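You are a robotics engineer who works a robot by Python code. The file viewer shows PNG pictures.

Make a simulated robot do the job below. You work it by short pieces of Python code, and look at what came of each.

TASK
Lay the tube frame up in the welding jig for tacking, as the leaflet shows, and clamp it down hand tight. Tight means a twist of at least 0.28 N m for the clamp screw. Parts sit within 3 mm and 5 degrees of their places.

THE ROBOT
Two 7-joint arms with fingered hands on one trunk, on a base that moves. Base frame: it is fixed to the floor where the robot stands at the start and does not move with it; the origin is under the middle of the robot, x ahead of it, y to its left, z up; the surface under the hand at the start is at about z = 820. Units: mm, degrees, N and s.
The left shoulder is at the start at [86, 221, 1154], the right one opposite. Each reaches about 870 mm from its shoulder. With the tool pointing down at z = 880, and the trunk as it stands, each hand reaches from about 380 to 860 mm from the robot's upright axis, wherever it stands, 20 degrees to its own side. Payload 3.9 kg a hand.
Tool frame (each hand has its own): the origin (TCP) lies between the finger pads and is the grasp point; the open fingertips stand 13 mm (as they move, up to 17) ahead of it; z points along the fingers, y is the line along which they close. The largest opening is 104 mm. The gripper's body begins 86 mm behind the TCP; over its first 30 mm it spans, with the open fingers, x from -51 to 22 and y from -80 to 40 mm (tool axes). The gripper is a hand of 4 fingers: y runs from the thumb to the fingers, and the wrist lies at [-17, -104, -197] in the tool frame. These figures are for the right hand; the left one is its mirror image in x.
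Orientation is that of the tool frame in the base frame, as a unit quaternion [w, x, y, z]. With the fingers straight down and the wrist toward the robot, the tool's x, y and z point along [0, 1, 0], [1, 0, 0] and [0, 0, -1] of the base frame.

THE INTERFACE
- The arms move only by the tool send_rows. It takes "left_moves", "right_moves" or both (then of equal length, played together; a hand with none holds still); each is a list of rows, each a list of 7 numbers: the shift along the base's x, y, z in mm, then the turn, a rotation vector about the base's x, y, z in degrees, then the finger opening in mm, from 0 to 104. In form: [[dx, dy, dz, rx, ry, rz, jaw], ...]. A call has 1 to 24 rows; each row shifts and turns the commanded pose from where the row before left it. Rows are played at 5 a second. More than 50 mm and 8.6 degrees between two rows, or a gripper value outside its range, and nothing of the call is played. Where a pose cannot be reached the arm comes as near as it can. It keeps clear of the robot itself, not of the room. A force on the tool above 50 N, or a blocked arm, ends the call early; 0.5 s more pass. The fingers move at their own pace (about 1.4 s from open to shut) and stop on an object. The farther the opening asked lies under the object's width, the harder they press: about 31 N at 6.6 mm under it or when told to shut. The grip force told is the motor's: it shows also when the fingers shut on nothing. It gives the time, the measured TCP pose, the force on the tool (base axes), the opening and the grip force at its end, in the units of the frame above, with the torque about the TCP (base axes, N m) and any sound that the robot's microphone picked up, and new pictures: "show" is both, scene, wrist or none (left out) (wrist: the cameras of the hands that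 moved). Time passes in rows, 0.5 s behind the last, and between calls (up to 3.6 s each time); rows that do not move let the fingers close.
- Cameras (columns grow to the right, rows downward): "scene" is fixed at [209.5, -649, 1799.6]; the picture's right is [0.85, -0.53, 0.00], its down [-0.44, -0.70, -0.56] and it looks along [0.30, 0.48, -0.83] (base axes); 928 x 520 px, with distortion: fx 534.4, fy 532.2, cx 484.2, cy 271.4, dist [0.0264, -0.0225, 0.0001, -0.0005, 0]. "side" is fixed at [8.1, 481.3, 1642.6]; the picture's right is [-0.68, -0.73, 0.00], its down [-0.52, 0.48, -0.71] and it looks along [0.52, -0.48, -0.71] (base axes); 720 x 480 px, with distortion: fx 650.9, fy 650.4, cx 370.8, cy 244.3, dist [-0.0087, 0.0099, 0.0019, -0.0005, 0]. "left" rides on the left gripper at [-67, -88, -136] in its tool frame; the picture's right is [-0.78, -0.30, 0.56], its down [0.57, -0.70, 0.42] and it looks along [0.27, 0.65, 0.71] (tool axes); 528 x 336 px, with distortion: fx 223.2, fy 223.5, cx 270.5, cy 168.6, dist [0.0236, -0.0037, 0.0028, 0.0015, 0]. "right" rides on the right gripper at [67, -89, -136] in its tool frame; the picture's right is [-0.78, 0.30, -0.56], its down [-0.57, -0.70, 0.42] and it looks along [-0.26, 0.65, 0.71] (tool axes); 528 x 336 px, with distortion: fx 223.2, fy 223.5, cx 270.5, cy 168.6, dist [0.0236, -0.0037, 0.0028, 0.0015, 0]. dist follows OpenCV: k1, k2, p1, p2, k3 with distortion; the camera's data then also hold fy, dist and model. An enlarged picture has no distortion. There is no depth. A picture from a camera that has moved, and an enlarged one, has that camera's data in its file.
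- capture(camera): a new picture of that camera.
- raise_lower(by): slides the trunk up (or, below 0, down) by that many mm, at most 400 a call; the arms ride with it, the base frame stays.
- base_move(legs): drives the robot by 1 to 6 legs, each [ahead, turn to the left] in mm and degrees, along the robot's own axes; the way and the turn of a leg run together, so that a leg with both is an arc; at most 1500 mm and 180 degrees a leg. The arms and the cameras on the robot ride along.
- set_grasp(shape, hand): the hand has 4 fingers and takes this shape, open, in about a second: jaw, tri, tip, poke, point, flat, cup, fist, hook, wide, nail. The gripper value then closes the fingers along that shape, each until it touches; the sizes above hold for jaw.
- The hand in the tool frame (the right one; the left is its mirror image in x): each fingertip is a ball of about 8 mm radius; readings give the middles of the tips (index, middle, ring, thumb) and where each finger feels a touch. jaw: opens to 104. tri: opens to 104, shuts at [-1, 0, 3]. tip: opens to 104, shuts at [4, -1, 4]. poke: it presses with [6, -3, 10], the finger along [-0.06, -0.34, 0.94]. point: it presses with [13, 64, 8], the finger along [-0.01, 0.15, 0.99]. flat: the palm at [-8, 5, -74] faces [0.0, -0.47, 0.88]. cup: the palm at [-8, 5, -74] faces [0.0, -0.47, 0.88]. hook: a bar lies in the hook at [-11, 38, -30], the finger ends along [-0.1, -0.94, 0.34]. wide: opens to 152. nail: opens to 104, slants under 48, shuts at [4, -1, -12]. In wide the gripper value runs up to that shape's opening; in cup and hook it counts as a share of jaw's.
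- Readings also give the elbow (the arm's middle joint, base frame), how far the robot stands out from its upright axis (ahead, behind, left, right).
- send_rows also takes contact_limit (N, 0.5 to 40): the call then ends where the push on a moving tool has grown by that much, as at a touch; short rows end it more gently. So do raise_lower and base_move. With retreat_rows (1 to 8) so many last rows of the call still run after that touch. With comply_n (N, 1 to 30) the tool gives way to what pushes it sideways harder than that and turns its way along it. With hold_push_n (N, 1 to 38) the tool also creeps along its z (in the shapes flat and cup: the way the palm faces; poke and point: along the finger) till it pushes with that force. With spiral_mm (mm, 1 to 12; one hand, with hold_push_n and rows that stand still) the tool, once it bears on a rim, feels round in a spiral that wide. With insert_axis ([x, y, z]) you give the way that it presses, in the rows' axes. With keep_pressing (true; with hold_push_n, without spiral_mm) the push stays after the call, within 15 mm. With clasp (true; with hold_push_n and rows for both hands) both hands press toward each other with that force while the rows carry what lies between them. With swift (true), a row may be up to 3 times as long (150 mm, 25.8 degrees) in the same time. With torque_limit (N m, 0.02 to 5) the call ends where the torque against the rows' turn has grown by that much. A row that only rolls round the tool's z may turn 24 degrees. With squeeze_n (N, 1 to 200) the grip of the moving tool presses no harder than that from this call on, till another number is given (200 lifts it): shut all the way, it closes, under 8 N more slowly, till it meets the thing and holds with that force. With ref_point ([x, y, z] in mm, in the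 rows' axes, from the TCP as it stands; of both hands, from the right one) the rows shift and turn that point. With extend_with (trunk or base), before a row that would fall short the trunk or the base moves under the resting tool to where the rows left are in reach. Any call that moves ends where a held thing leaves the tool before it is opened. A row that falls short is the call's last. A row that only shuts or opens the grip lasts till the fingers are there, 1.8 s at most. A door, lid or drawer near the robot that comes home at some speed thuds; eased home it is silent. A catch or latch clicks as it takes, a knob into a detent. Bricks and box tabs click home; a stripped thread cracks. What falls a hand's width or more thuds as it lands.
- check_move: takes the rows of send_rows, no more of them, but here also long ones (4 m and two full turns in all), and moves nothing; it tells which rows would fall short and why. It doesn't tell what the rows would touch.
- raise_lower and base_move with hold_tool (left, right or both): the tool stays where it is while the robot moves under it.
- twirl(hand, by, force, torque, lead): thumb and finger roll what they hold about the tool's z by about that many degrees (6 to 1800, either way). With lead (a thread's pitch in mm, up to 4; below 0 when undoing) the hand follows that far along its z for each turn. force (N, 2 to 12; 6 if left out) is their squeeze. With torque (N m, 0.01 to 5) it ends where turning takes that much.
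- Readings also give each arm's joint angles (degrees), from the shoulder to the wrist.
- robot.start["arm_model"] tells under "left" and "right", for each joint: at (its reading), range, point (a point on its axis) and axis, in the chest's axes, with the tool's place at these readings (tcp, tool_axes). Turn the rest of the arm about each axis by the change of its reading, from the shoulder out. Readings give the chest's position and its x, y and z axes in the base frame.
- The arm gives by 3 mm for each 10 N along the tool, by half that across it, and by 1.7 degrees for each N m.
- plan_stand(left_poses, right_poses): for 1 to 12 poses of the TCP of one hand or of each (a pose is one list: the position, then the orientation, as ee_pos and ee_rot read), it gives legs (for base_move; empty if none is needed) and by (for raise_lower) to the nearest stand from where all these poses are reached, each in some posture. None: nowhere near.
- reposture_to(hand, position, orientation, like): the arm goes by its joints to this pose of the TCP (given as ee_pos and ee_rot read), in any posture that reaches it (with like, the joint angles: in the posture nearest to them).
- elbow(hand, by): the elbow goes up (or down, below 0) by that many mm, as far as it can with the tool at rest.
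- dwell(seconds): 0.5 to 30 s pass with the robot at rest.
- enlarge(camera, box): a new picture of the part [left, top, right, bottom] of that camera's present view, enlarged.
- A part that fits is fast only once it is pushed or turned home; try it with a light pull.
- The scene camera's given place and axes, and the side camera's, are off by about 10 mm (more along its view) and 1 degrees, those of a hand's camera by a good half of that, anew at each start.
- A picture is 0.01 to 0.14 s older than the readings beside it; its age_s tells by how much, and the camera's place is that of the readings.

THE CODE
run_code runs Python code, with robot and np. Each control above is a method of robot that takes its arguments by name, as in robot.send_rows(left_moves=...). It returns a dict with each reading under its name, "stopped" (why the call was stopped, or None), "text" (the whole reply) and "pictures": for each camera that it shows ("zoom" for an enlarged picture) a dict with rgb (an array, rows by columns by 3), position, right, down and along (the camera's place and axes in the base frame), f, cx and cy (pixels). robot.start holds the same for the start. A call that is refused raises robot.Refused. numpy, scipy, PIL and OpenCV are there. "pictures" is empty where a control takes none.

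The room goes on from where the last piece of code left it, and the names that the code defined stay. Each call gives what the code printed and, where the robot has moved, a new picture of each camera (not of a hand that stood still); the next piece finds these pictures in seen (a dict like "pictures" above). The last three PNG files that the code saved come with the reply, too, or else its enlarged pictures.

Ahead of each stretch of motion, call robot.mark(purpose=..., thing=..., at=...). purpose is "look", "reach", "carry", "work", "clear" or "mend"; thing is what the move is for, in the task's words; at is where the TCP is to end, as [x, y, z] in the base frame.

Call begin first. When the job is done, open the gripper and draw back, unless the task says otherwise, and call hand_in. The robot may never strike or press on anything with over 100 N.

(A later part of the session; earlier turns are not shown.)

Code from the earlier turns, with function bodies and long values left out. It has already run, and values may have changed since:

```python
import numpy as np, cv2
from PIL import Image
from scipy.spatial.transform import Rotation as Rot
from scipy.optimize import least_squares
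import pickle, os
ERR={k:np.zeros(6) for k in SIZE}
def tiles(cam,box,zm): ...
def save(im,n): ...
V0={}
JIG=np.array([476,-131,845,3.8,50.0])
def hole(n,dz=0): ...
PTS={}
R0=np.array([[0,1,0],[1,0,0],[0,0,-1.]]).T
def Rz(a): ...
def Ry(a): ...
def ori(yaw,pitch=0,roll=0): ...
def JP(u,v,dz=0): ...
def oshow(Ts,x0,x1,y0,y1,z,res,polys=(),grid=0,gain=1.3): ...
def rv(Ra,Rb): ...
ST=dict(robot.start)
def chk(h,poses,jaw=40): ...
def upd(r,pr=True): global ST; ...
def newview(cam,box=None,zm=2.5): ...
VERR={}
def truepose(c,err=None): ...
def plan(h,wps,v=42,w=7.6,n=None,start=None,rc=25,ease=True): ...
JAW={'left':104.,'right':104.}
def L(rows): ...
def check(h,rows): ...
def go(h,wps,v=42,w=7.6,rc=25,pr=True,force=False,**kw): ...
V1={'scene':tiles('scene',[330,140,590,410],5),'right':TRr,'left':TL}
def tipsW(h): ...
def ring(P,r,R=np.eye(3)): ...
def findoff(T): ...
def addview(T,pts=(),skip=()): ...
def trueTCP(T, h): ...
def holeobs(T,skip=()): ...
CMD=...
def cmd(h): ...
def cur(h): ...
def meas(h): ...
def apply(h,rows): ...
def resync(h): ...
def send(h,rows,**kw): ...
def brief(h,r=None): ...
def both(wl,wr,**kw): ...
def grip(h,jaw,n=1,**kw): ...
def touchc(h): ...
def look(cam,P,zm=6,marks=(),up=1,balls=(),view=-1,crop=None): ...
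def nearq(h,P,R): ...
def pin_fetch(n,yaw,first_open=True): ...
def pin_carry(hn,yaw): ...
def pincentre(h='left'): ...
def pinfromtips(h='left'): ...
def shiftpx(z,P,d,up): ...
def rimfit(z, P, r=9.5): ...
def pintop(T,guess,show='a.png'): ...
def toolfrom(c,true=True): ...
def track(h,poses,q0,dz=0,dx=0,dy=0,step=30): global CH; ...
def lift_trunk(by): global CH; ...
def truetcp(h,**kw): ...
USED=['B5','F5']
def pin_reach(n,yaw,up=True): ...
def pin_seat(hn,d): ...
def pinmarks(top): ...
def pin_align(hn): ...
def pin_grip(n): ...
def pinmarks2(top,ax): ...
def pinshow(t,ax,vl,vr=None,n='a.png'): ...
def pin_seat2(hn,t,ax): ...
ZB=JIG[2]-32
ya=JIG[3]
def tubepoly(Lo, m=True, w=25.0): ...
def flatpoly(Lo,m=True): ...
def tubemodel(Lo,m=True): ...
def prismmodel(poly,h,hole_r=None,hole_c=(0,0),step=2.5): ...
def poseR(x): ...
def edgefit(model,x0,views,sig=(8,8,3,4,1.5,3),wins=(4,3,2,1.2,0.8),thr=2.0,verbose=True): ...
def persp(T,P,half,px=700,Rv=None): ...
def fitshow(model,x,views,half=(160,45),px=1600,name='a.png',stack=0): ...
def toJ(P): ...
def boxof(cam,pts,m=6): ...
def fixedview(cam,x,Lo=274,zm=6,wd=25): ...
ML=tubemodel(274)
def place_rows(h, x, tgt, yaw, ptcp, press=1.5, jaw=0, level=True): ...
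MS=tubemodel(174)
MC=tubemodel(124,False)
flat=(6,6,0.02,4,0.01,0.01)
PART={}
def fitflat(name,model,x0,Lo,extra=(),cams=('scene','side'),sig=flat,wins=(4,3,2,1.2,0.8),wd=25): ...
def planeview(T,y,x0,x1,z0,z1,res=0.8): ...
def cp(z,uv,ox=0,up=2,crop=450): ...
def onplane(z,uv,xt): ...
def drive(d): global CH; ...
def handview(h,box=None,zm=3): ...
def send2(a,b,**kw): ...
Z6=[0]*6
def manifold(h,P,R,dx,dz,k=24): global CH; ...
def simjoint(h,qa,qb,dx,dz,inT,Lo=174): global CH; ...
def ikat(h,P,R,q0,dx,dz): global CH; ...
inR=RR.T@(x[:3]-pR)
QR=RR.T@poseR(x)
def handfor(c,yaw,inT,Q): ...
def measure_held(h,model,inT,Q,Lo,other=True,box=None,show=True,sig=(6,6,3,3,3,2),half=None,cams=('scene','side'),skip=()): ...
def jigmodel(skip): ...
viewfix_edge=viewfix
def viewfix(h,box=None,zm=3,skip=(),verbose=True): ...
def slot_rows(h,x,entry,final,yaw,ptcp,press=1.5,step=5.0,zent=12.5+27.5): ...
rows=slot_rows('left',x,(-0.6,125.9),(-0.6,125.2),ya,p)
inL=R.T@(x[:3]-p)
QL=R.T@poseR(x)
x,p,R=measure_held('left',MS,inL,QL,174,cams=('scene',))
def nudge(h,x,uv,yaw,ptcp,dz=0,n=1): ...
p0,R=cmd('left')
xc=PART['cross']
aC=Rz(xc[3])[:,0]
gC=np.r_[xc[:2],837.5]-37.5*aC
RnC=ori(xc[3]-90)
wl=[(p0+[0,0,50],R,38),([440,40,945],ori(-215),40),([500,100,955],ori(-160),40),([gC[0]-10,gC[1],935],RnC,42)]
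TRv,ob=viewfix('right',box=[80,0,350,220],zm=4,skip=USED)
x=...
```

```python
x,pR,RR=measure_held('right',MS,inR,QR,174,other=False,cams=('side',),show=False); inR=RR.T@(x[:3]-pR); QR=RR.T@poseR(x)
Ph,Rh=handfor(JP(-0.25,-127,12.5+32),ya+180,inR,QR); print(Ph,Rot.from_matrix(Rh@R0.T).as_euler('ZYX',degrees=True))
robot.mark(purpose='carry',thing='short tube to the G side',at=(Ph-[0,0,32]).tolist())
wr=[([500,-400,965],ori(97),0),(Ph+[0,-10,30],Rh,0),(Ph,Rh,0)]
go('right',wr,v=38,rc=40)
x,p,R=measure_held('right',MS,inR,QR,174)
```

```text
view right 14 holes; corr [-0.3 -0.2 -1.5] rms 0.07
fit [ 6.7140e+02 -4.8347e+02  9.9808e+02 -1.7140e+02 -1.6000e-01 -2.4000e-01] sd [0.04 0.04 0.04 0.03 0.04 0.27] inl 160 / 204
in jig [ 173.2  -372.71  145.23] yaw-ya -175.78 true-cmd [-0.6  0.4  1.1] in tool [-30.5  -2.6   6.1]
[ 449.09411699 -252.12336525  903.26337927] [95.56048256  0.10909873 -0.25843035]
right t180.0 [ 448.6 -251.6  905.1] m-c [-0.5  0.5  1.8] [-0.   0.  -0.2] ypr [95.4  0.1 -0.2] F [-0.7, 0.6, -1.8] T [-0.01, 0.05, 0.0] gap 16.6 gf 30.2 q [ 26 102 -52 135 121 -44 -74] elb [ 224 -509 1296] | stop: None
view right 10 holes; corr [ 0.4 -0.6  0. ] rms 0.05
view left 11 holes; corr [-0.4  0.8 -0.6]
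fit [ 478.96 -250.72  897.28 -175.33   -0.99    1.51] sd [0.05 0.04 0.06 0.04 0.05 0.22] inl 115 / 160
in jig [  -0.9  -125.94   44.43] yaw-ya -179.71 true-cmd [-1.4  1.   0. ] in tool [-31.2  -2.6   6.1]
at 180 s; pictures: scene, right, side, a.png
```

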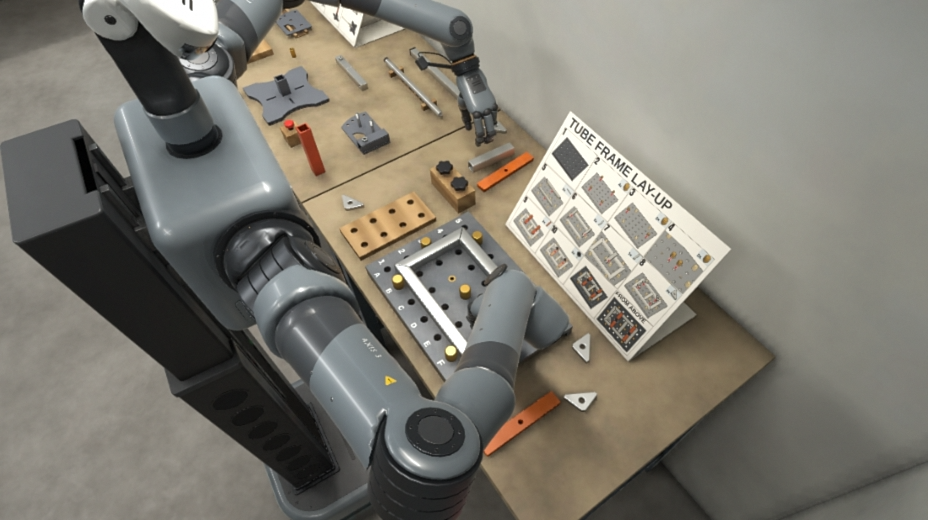

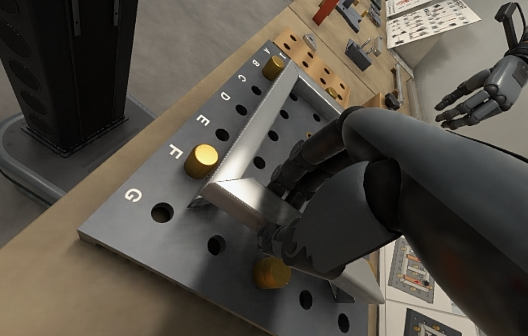

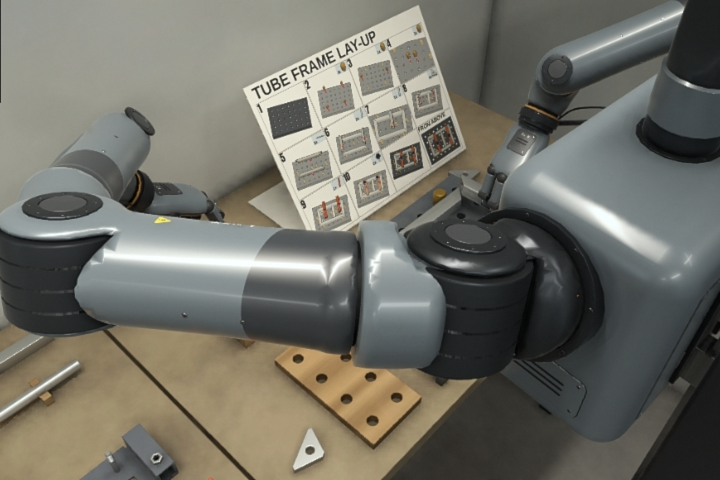

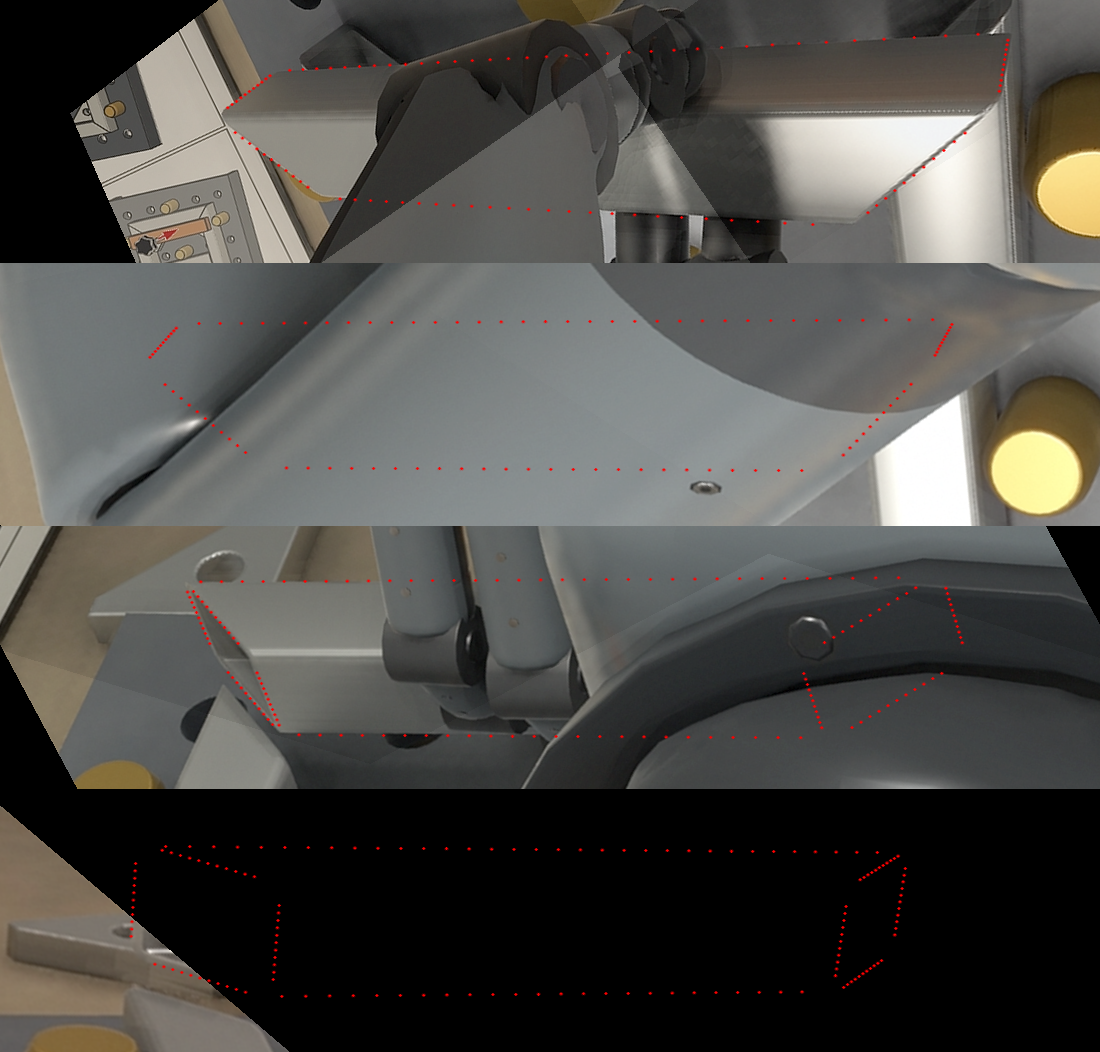

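```python
x[5]=0.7
rows=slot_rows('right',x,(-0.25,-126.8),(-0.25,-125.7),ya+180,p)
r=send('right',rows,contact_limit=9); brief('right')
inR=R.T@(x[:3]-p); QR=R.T@poseR(x)
x,p,R=measure_held('right',MS,inR,QR,174,other=False,cams=('side',))
```

```text
corr [ 0.6 -0.7 -4.9] [ 0.8 -0.9 -0.3]
right t182.2 [ 449.1 -251.4  872.3] m-c [-0.5  0.4  3. ] [0.2 0.1 0. ] ypr [95.3 -0.7 -1.2] F [0.3, 0.1, -1.1] T [0.01, 0.05, 0.04] gap 16.5 gf 30.7 q [ 26  98 -57 132 117 -41 -76] elb [ 231 -507 1278] | stop: None
view right 9 holes; corr [ 0.6  1.4 -0.3] rms 0.1
fit [ 4.8027e+02 -2.5079e+02  8.6616e+02 -1.7539e+02 -5.7000e-01  5.6000e-01] sd [0.05 0.03 0.06 0.03 0.05 0.22] inl 113 / 139
in jig [   0.41 -126.11   13.31] yaw-ya -179.77 true-cmd [-0.6  0.9  1.8] in tool [-31.   -3.    5.6]
at 182 s; pictures: scene, right, side, a.png
```

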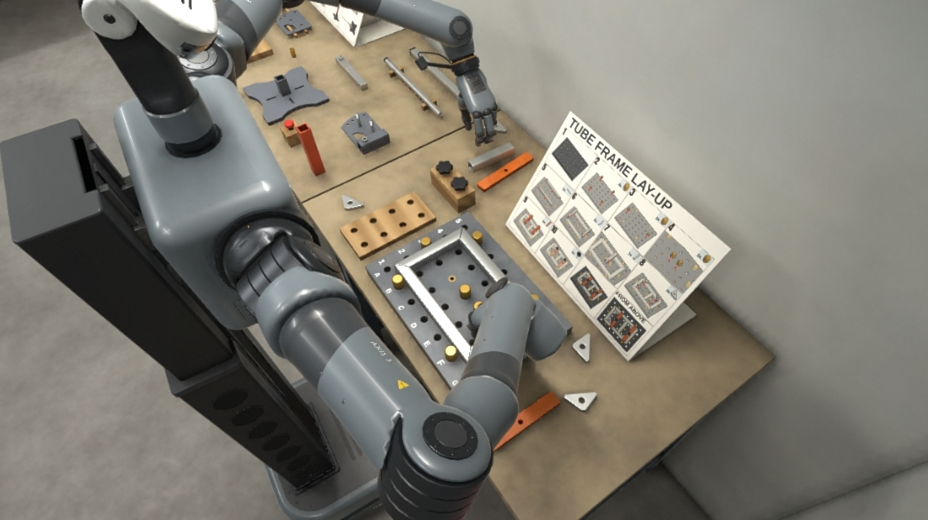

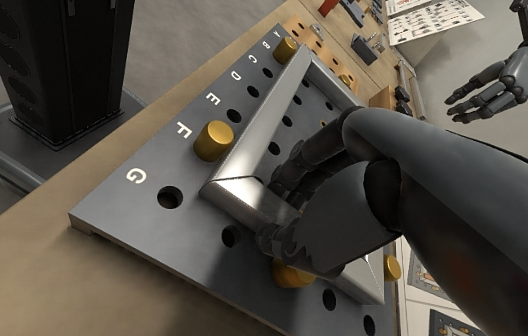

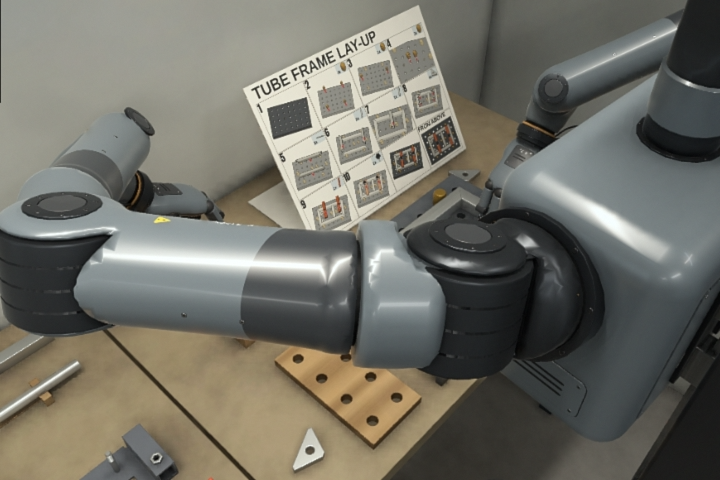

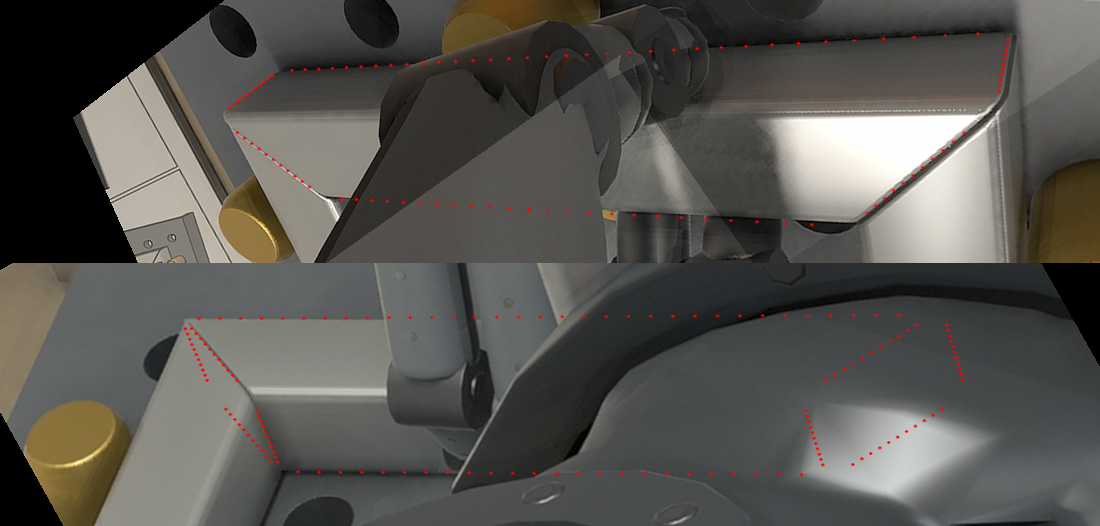

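```python
r=send('right',nudge('right',x,(-0.1,-125.6),ya+180,p,dz=-1.6)); brief('right')
p0,R=cmd('right')
robot.mark(purpose='clear',thing='short tube',at=[560,-430,950])
send('right',[[0,0,0,0,0,0,36]])
go('right',[(p0+[0,0,60],R,36),([560,-432,950],ori(43.5),40)],v=42,rc=28)
xc=edgefit(MC,PART['cross'],[fixedview('scene',PART['cross'],124)],flat)
gC=np.r_[xc[:2],837.5]-37.5*aC
robot.mark(purpose='reach',thing='cross tube',at=gC.tolist())
go('left',[(gC+[0,0,40],RnC,40),(gC,RnC,40)],v=35,rc=15)
T=handview('left'); p,R=toolfrom(T[0]); x=edgefit(MC,xc,[T],(5,5,1.5,3,0.1,0.1)); print(np.round(R.T@(x[:3]-p),1))
fitshow(MC,x,[T],(90,40),900)
```

```text
right t182.9 [ 448.9 -250.9  872.1] m-c [-0.2  0.3  4.4] [-0.  -0.1 -0.2] ypr [94.8 -0.5 -1.4] F [1.0, -1.0, 3.8] T [-0.04, 0.02, 0.1] gap 16.5 gf 30.1 q [ 26  98 -57 132 117 -41 -75] elb [ 234 -507 1276] | stop: None
right t187.0 [ 560.5 -429.7  955.2] m-c [0.5 2.3 5.2] [ 0.3 -0.1  0.3] ypr [43.8 -0.3  0.1] F [-0.6, -0.5, -0.5] T [-0.02, 0.01, 0.02] gap 38.5 gf 0.1 q [ 27 112 -52 112 138 -33 -57] elb [ 202 -495 1341] | stop: None
fit [ 7.3816e+02  2.0990e+02  8.3334e+02  8.7000e-01 -1.0000e-02 -0.0000e+00] sd [0.04 0.06 0.02 0.07 0.01 0.01] inl 76 / 103
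left t188.3 [699.5 208.6 838.1] m-c [-1.2 -0.3  0.6] [-0.1 -0.2  0.3] ypr [-88.2  -0.1   0.2] F [0.9, -0.4, 0.5] T [-0.01, -0.02, -0.01] gap 40.4 gf 0.0 q [ 69  55 -90  72 136 -50 -82] elb [ 424  392 1224] | stop: None
fit [ 7.3949e+02  2.1005e+02  8.3382e+02  1.7700e+00 -2.6000e-01 -1.0000e-02] sd [0.1  0.1  0.16 0.07 0.09 0.1 ] inl 85 / 91
[40.   1.4  5. ]
at 188 s; pictures: scene, right, left, side, a.png
```

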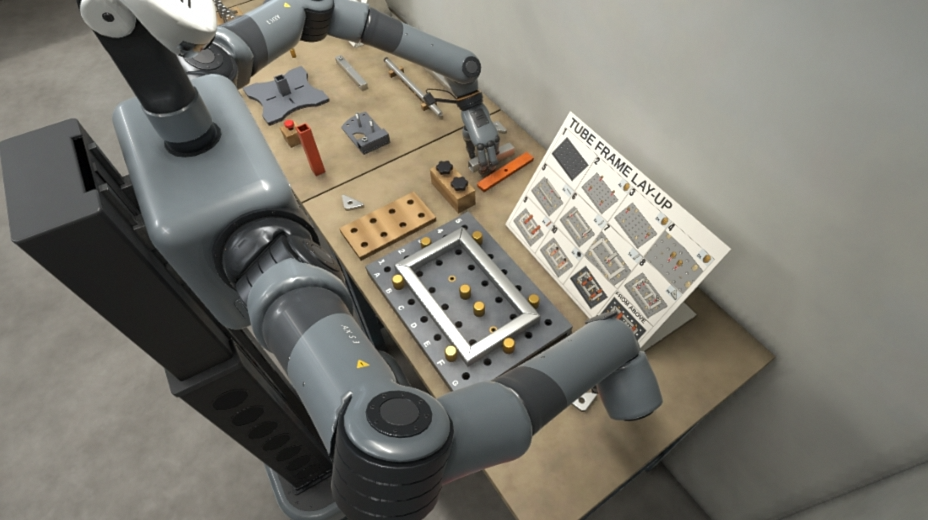

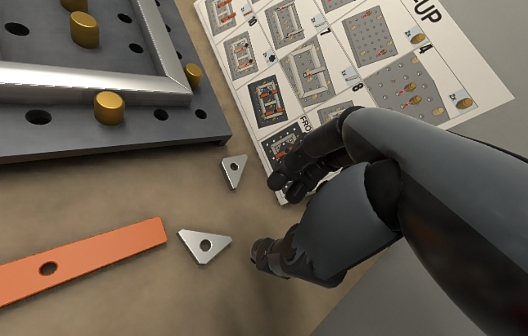

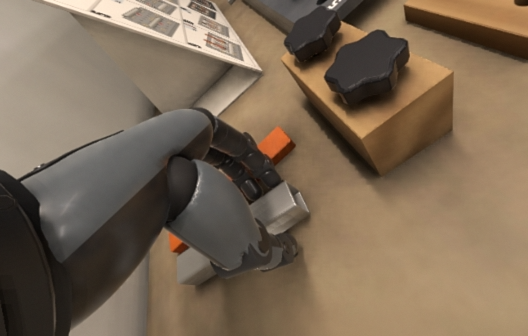

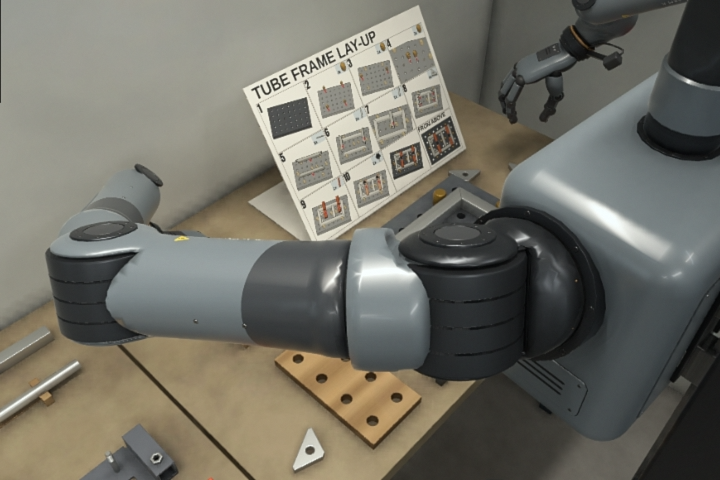

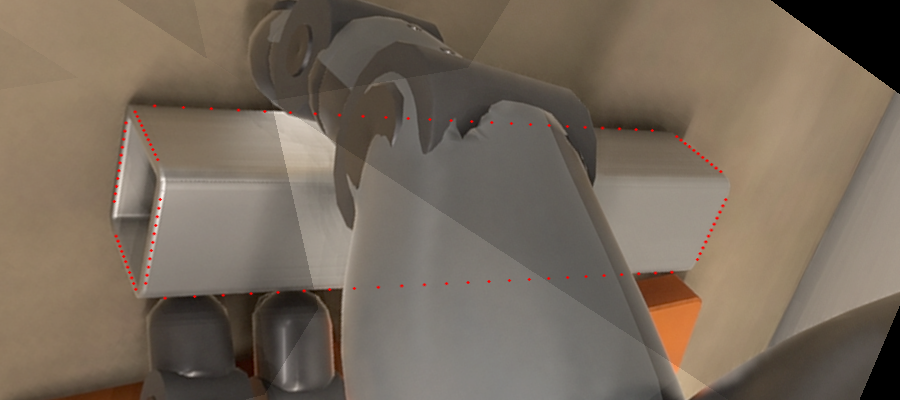

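```python
PART['G']=np.r_[JP(0,-125.6,12.5),ya+180,0,0]
def framefit(extra=(),names=('near','far','A','G')):
    Vs=tiles('scene',[385,220,555,375],6); Vd=tiles('side',[340,180,560,340],6)
    for n in names:
        M={'near':ML,'far':ML,'A':MS,'G':MS,'cross':MC}[n]
        x=edgefit(M,PART[n],[Vs,Vd]+list(extra),flat,wins=(2,1.2,0.8),verbose=False); PART[n]=x; print(n,np.round(toJ(x),2),round((x[3]-ya+45)%90-45,2))
    return Vs,Vd
TRv,ob=viewfix('right',box=[0,0,260,200],zm=3,skip=USED)
Vs,Vd=framefit([TRv])
save(oshow([Vs],350,600,-300,50,JIG[2]+25,3.5)[0],'a.png')
send('left',[[1.5,-0.8,-0.5,0,0,0,36],Z6+[0],Z6+[0]],squeeze_n=30); brief('left'); print(ST['left_touch'])
p0,R=cmd('left'); inC=np.array([38.5,-0.5,5.0]); QC=R.T@Rz(1.7)@Ry(3.0)
Ph,Rh=handfor(JP(-0.3,-25,12.5+33),ya,inC,QC)
robot.mark(purpose='carry',thing='cross tube between pins D3 and E3',at=(Ph-[0,0,33]).tolist())
go('left',[(p0+[0,0,50],R,0),([640,150,945],R,0),(Ph+[15,25,36],Rh,0),(Ph,Rh,0)],v=40,rc=28)
x,p,R=measure_held('left',MC,inC,QC,124)
```

```text
view right 6 holes; corr [-0.9 -0.1 -0.6] rms 0.05
near [-75.9   -1.2   12.49] -0.04
far [74.66 -0.42 12.49] -0.23
A [5.0000e-02 1.2492e+02 1.2510e+01] 0.55
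G [   0.58 -125.49   12.5 ] -0.39
left t189.9 [702.3 207.9 837.1] m-c [ 0.1 -0.2  0.1] [ 0.  -0.2  0.3] ypr [-88.2  -0.    0.2] F [0.6, 1.0, -0.3] T [-0.03, 0.02, -0.01] gap 18.4 gf 30.5 q [ 69  55 -90  72 136 -50 -82] elb [ 428  392 1225] | stop: None
[[-7.9, 12.1, 4.1], [11.0, 12.1, 2.0], None, [0.0, -13.2, 1.9]]
left t193.4 [ 432.5 -152.6  903.1] m-c [-0.8  0.8  1.8] [ 0.  -0.2  0.1] ypr [-85.6  -0.    3.2] F [0.4, -1.0, -1.3] T [0.0, 0.04, -0.01] gap 16.2 gf 30.0 q [  80   32 -103  123   36  -37   45] elb [ 476  278 1219] | stop: None
view left 9 holes; corr [-0.3 -1.2  0.7]
view right 4 holes; corr [-1.2 -0.1 -1.3]
fit [ 4.7093e+02 -1.5046e+02  8.9730e+02  3.8900e+00  3.0000e-01  1.4200e+00] sd [0.02 0.03 0.05 0.03 0.05 0.33] inl 213 / 236
in jig [ -1.24 -25.36  44.45] yaw-ya -0.49 true-cmd [-0.6  0.4  0.2] in tool [38.1  0.3  6.3]
at 193 s; pictures: scene, left, side, a.png
```

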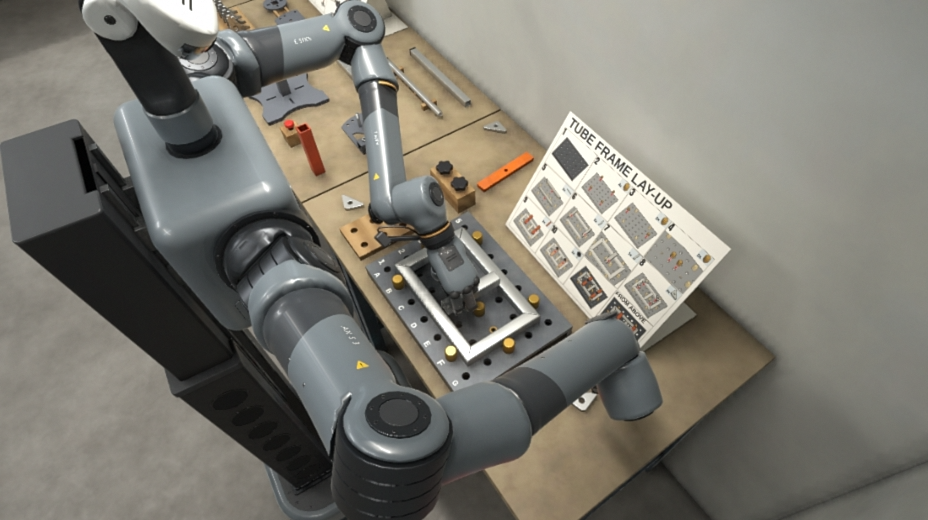

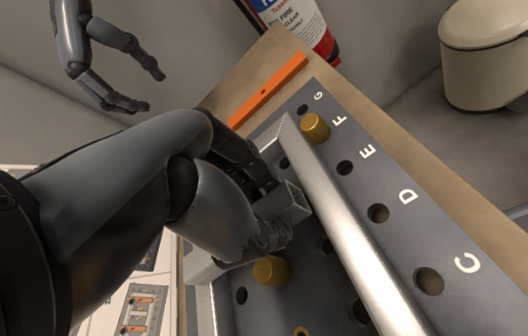

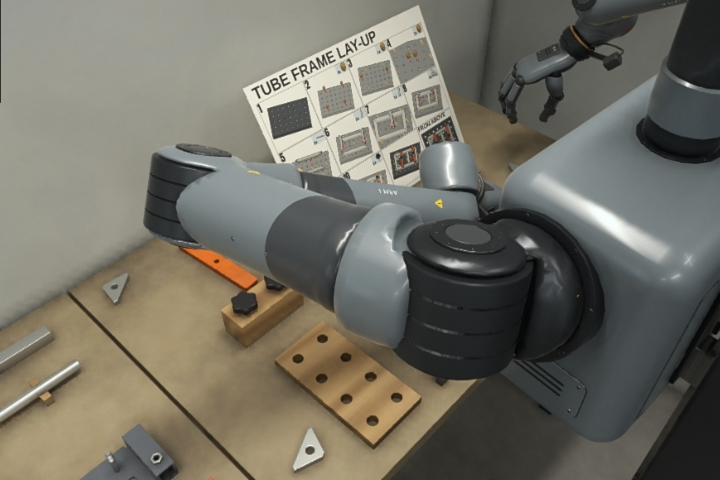

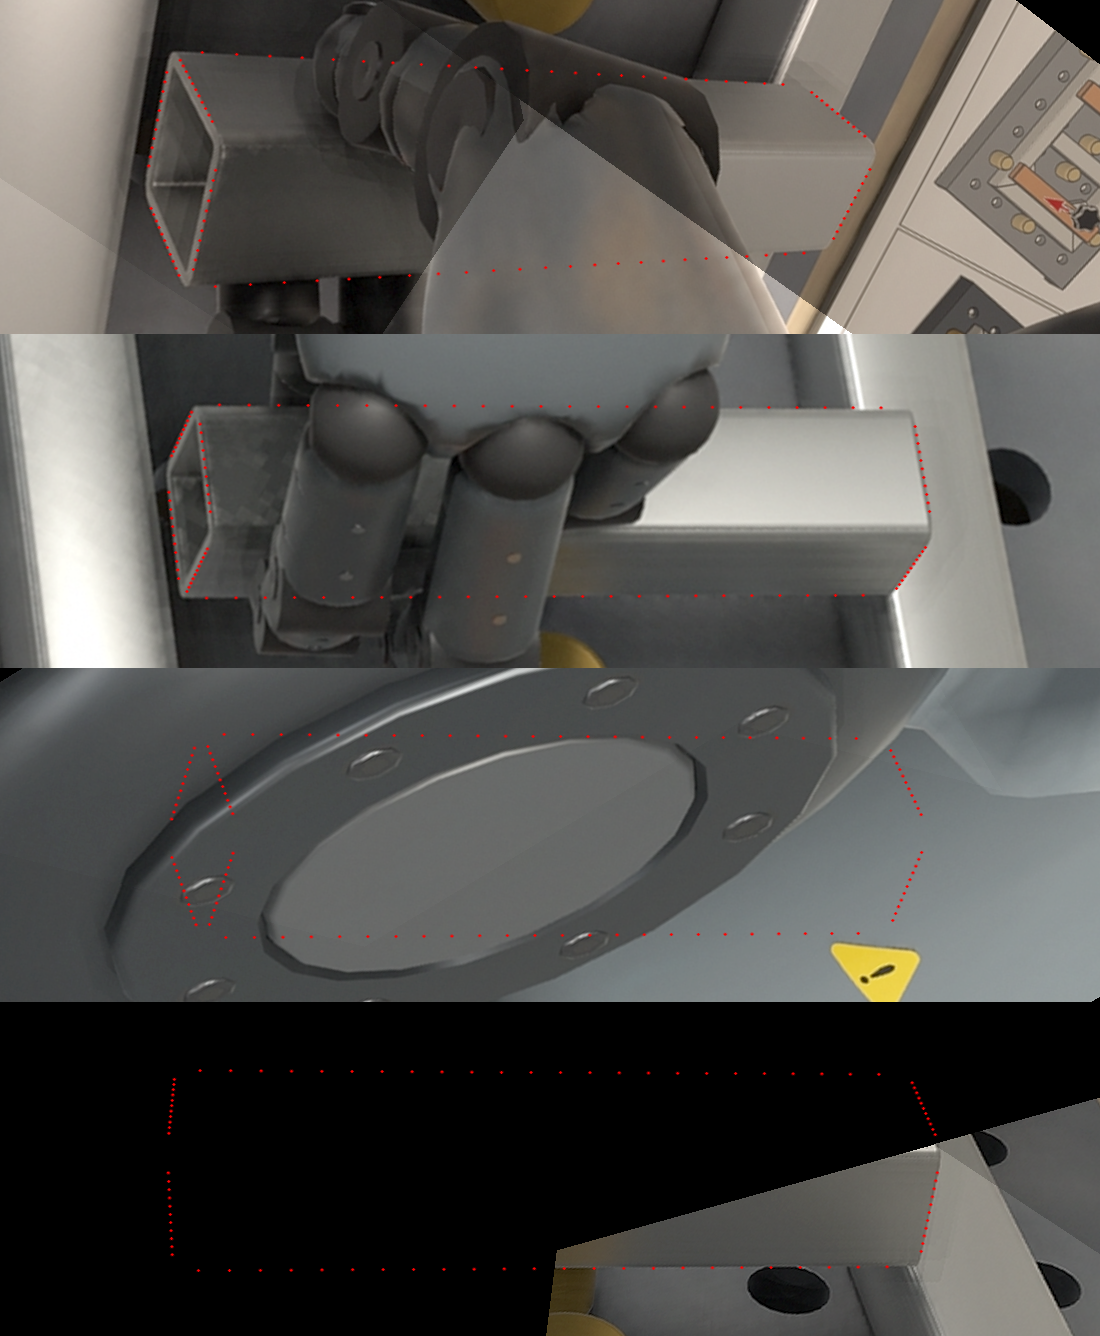

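```python
x[5]=0.7
rows=slot_rows('left',x,(-0.65,-25),(-0.65,-25),ya,p,press=2.0)
r=send('left',rows,contact_limit=8); brief('left')
inC=R.T@(x[:3]-p); QC=R.T@poseR(x)
x,p,R=measure_held('left',MC,inC,QC,124,other=False,cams=('scene',))
```

```text
corr [ 0.6  0.1 -4.7] [-0.7 -0.3  0.5]
left t195.6 [ 432.3 -154.1  869.2] m-c [-1.5 -0.8  2. ] [ 0.2 -0.6 -0. ] ypr [-85.3  -0.5   3.9] F [0.2, -0.4, 0.7] T [-0.03, 0.05, 0.02] gap 16.3 gf 30.4 q [  74   30 -105  119   29  -37   46] elb [ 470  277 1188] | stop: None
view left 8 holes; corr [ 0.4 -0.3  0. ]
fit [ 472.64 -149.99  864.39    3.77   -0.91    2.15] sd [0.05 0.04 0.08 0.05 0.07 0.43] inl 101 / 147
in jig [  0.5  -25.02  11.54] yaw-ya -0.61 true-cmd [-0.5 -0.3  2.2] in tool [39.1 -0.3  7.5]
at 196 s; pictures: scene, left, side, a.png
```

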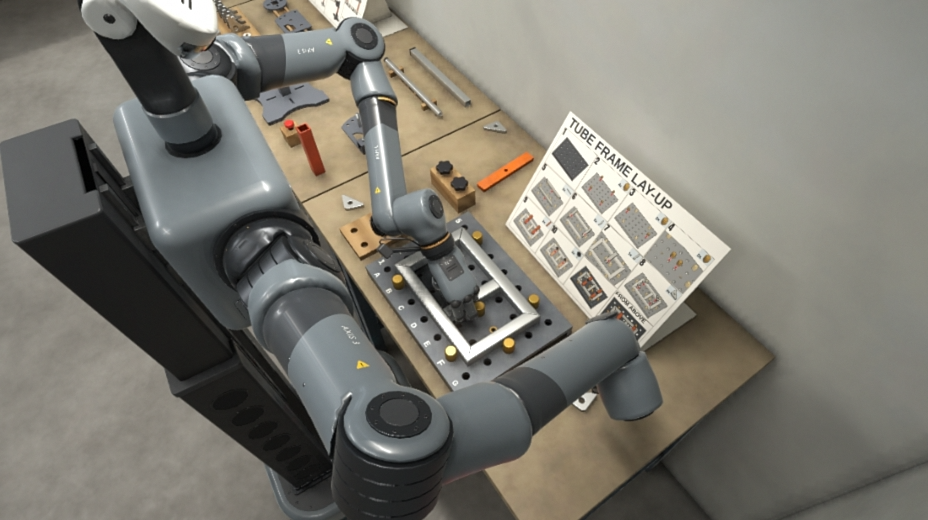

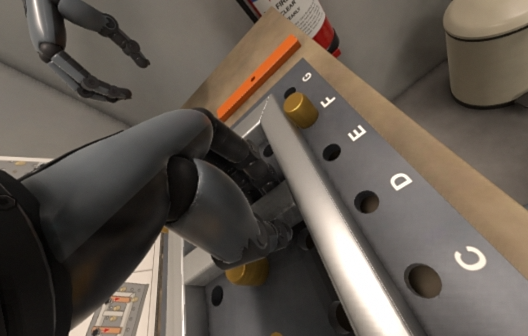

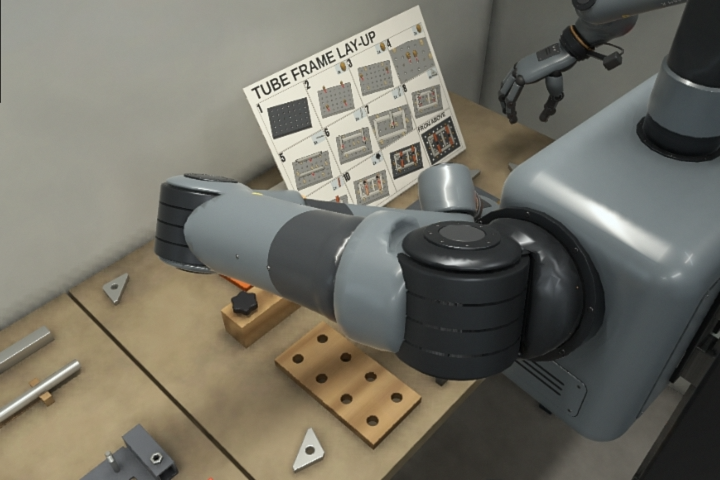

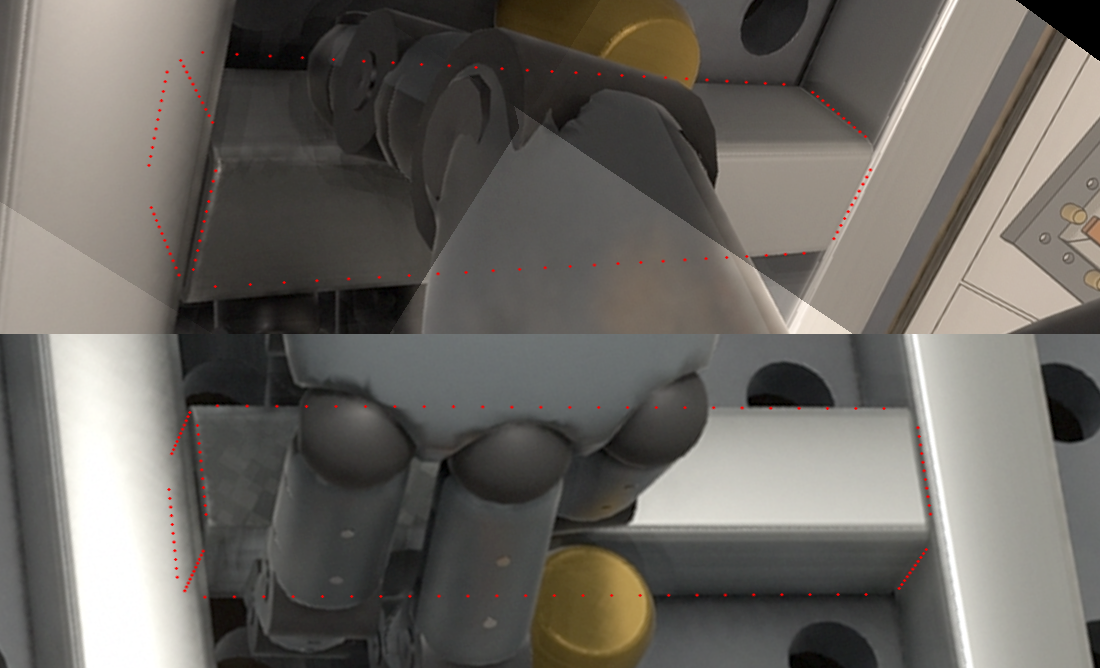

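```python
p0,R=cmd('left')
robot.mark(purpose='clear',thing='cross tube',at=[p0[0]+60,p0[1]+120,945])
send('left',[[0,0,0,0,0,0,35]])
go('left',[(p0+[0,0,55],ori(-85),35),([640,150,965],ori(-15),60)],v=45,w=8.3,rc=25)
r=upd(robot.set_grasp(shape='tip',hand='left')); JAW['left']=104; print(r['left_fingertips'])
PART['cross']=np.r_[JP(-0.6,-25.5,12.5),ya,0,0]
Vs,Vd=framefit(names=('near','far','A','G','cross'))
save(oshow([Vs],350,600,-300,50,JIG[2]+25,3.5)[0],'a.png')
gp=np.array([(5,0),(46,0),(46,6),(6,46),(0,46),(0,5)],float)-16
GP=gp@Rz(135)[:2,:2].T     # x toward the square corner
print(GP.round(1))
MG=prismmodel(GP,10,6.2)
ZG=ZB+5
ims=[]
for n,gam,ex_ in[('gl_far',45,[]),('gl_near',-149,[V0['scene'],V1['side']]),('gr_far',139.7,[V0['scene'],V0['side']]),('gr_near',-114,[V0['scene'],V0['side']])]:
    x0=np.r_[PTS[n][:2],ZG,gam,0,0]
    V=ex_ or [fixedview('scene',x0,70,wd=45),V0['side']]
    x=edgefit(MG,x0,V,flat,wins=(2,1.2,0.8)); PART[n]=x
    fitshow(MG,x,V,(45,45),400,'t.png',stack=1); ims.append(np.array(Image.open('t.png')))
os.remove('t.png'); save(np.vstack([np.hstack(ims[:2]),np.hstack(ims[2:])]),'b.png')
```

```text
left t200.0 [641.1 149.1 967.2] m-c [ 1.1 -0.9  2.2] [ 0.4 -0.3  0.3] ypr [-14.7  -0.2   0.4] F [0.1, 0.0, 0.5] T [-0.01, 0.02, -0.01] gap 59.0 gf 0.1 q [ 71  78 -92 129  37 -49  76] elb [ 354  463 1278] | stop: None
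[[-12.4, 57.7, 2.9], [11.0, -3.8, -43.0], [30.0, -7.0, -54.0], [0.4, -61.2, 1.3]]
near [-75.86  -1.17  12.49] -0.01
far [74.69 -0.4  12.49] -0.25
A [1.0000e-02 1.2491e+02 1.2510e+01] 0.51
G [   0.61 -125.46   12.5 ] -0.43
cross [ -0.56 -25.3   12.5 ] 0.04
[[ 19.1   3.5]
 [ -9.9  32.5]
 [-14.1  28.3]
 [-14.1 -28.3]
 [ -9.9 -32.5]
 [ 19.1  -3.5]]
fit [812.72 308.84 825.84  44.64   0.     0.  ] sd [0.04 0.03 0.02 0.13 0.01 0.01] inl 161 / 162
fit [ 369.45  254.35  825.84 -149.35   -0.      0.  ] sd [0.04 0.04 0.02 0.13 0.01 0.01] inl 136 / 158
fit [ 617.79 -338.41  825.84  140.79   -0.      0.  ] sd [0.03 0.04 0.02 0.12 0.01 0.01] inl 172 / 180
fit [ 549.1  -427.65  825.83 -115.16    0.     -0.  ] sd [0.03 0.03 0.02 0.1  0.01 0.01] inl 165 / 176
at 201 s; pictures: scene, left, side, a.png, b.png
```

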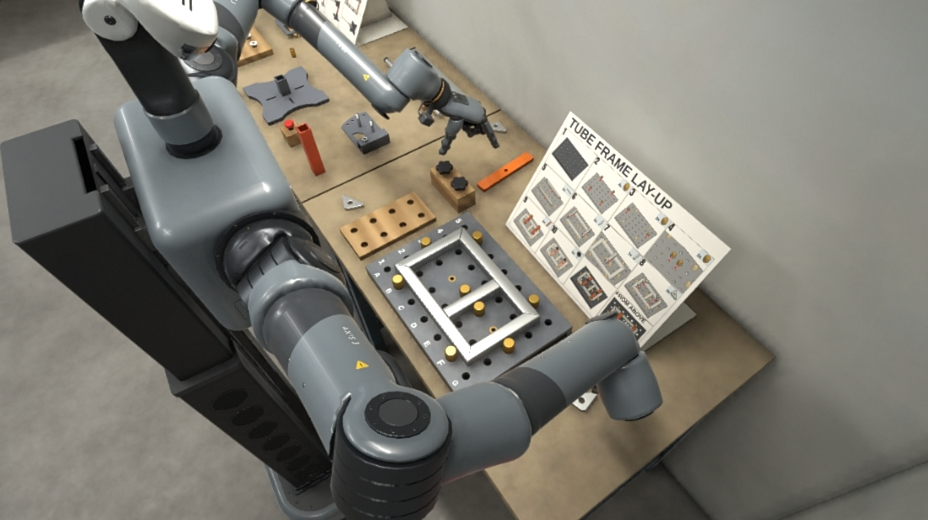

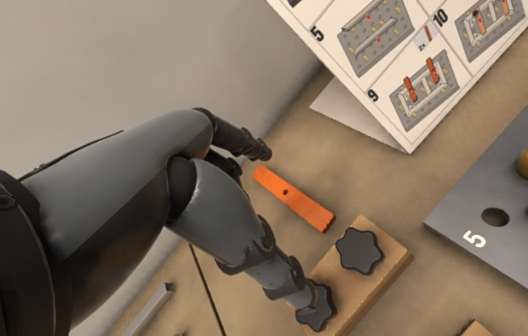

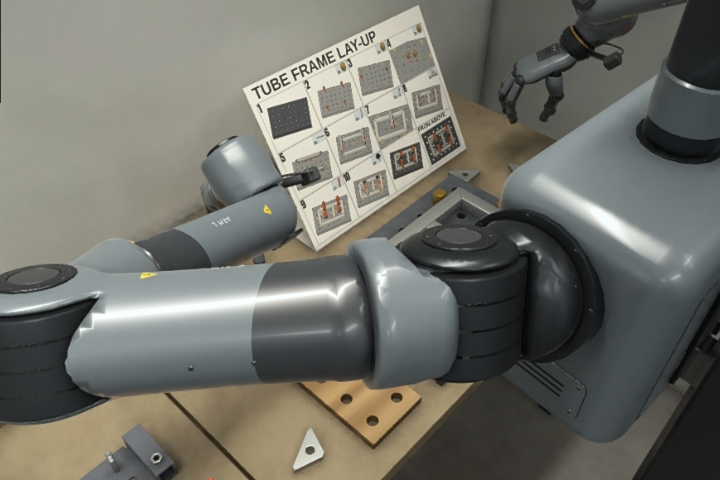

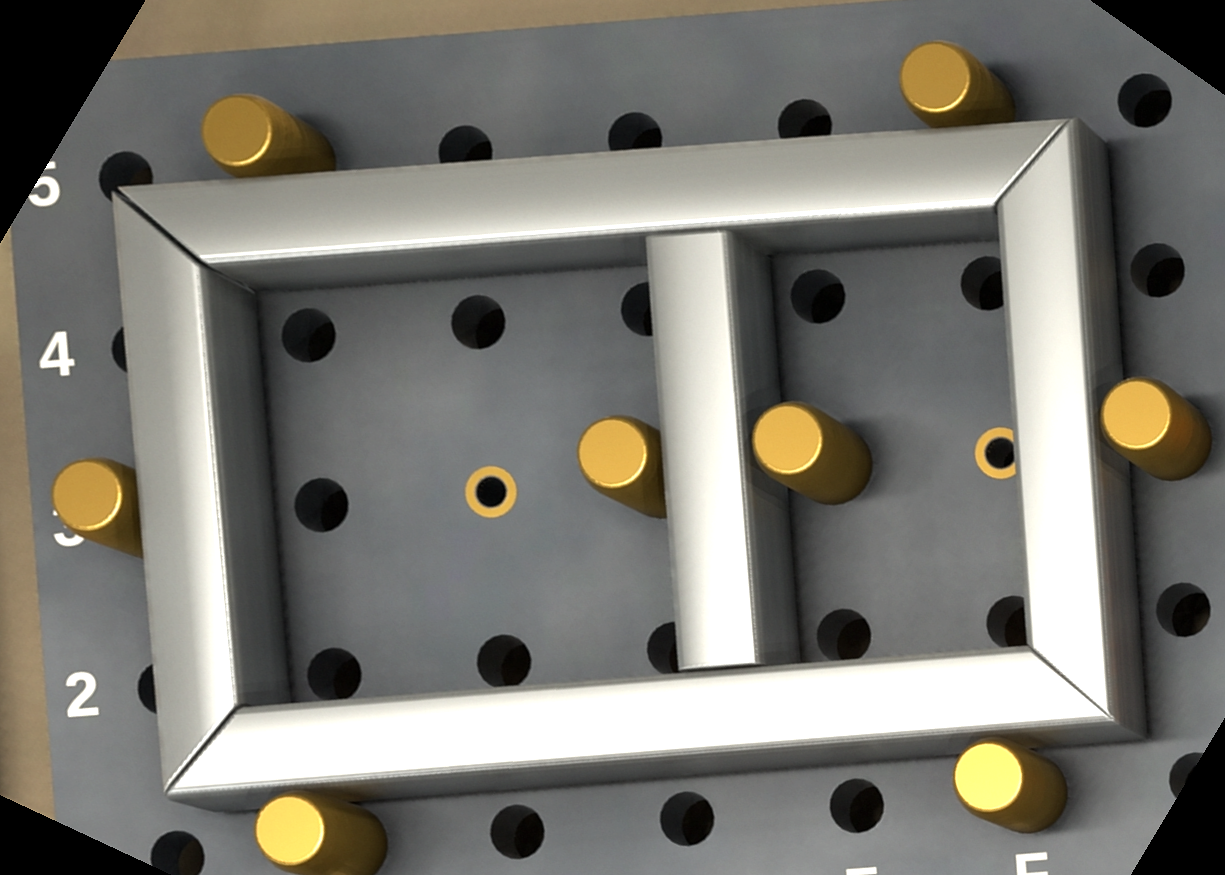

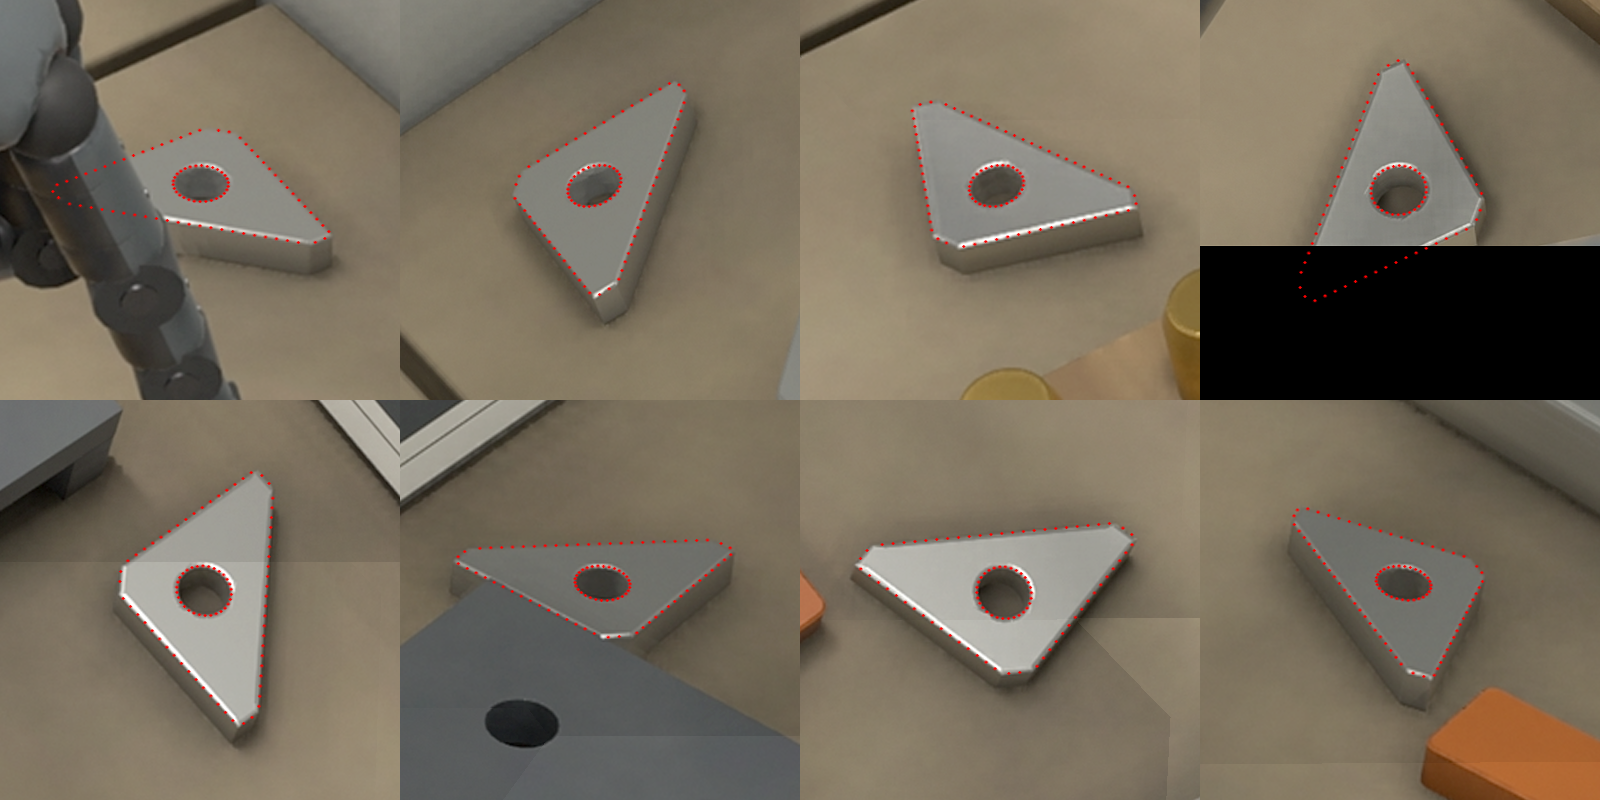

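```python
resync_=lambda h: None
xg=PART['gl_far']; mid=xg[:3]+Rz(xg[3])@[2.5,0,0]
Rn=ori(xg[3]+11); pin_mid=np.array([-4.2,-0.3,0]); g=mid-Rn@pin_mid; g[2]=ZB+12+14
CMD['left'][0]+=[0.5,-0.5,1.5]
robot.mark(purpose='reach',thing='gusset',at=[g[0],g[1],ZB+12])
go('left',[(g+[-25,-25,60],Rn,50),(g,Rn,45)],v=42,w=8.3,rc=30)
print(ST['left_fingertips'])
def gus_inhand(h,xg,sig=(5,5,1.2,4,0.1,0.1),show=True,model=None,half=(50,50)):
    model=model or MG
    T=handview(h,[190,120,380,300] if h=='left' else [160,120,350,300],4); p,R=toolfrom(T[0])
    x=edgefit(model,xg,[T],sig,wins=(4,3,2,1.2,0.8)); print('in tool',np.round(R.T@(x[:3]-p),1))
    if show: fitshow(model,x,[T],half,600,stack=1)
    return x,p,R
x,p,R=gus_inhand('left',xg); print(p-CMD['left'][0],x-xg)
```

```text
left t203.8 [811.4 312.2 847.2] m-c [ 0.2 -1.   0.4] [0.3 0.2 0.3] ypr [55.9 -0.2  0.3] F [0.2, -0.1, 0.5] T [0.01, -0.01, -0.03] gap 37.0 gf 0.1 q [ 65  45 -91  67  48 -68 111] elb [ 439  359 1180] | stop: None
[[-9.1, 20.2, 3.5], [10.7, -3.5, -47.0], [29.9, -7.2, -56.4], [0.0, -25.7, 2.4]]
fit [ 8.1300e+02  3.1019e+02  8.2503e+02  4.4290e+01  1.0000e-02 -1.0000e-02] sd [0.05 0.22 0.32 0.17 0.1  0.1 ] inl 77 / 85
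in tool [-3.9  0.6 21.5]
[-1.78004221 -1.4769057  -0.34932186] [ 0.27759558  1.35487592 -0.81723675 -0.35121554  0.00296437 -0.01584332]
at 204 s; pictures: scene, left, side, a.png
```

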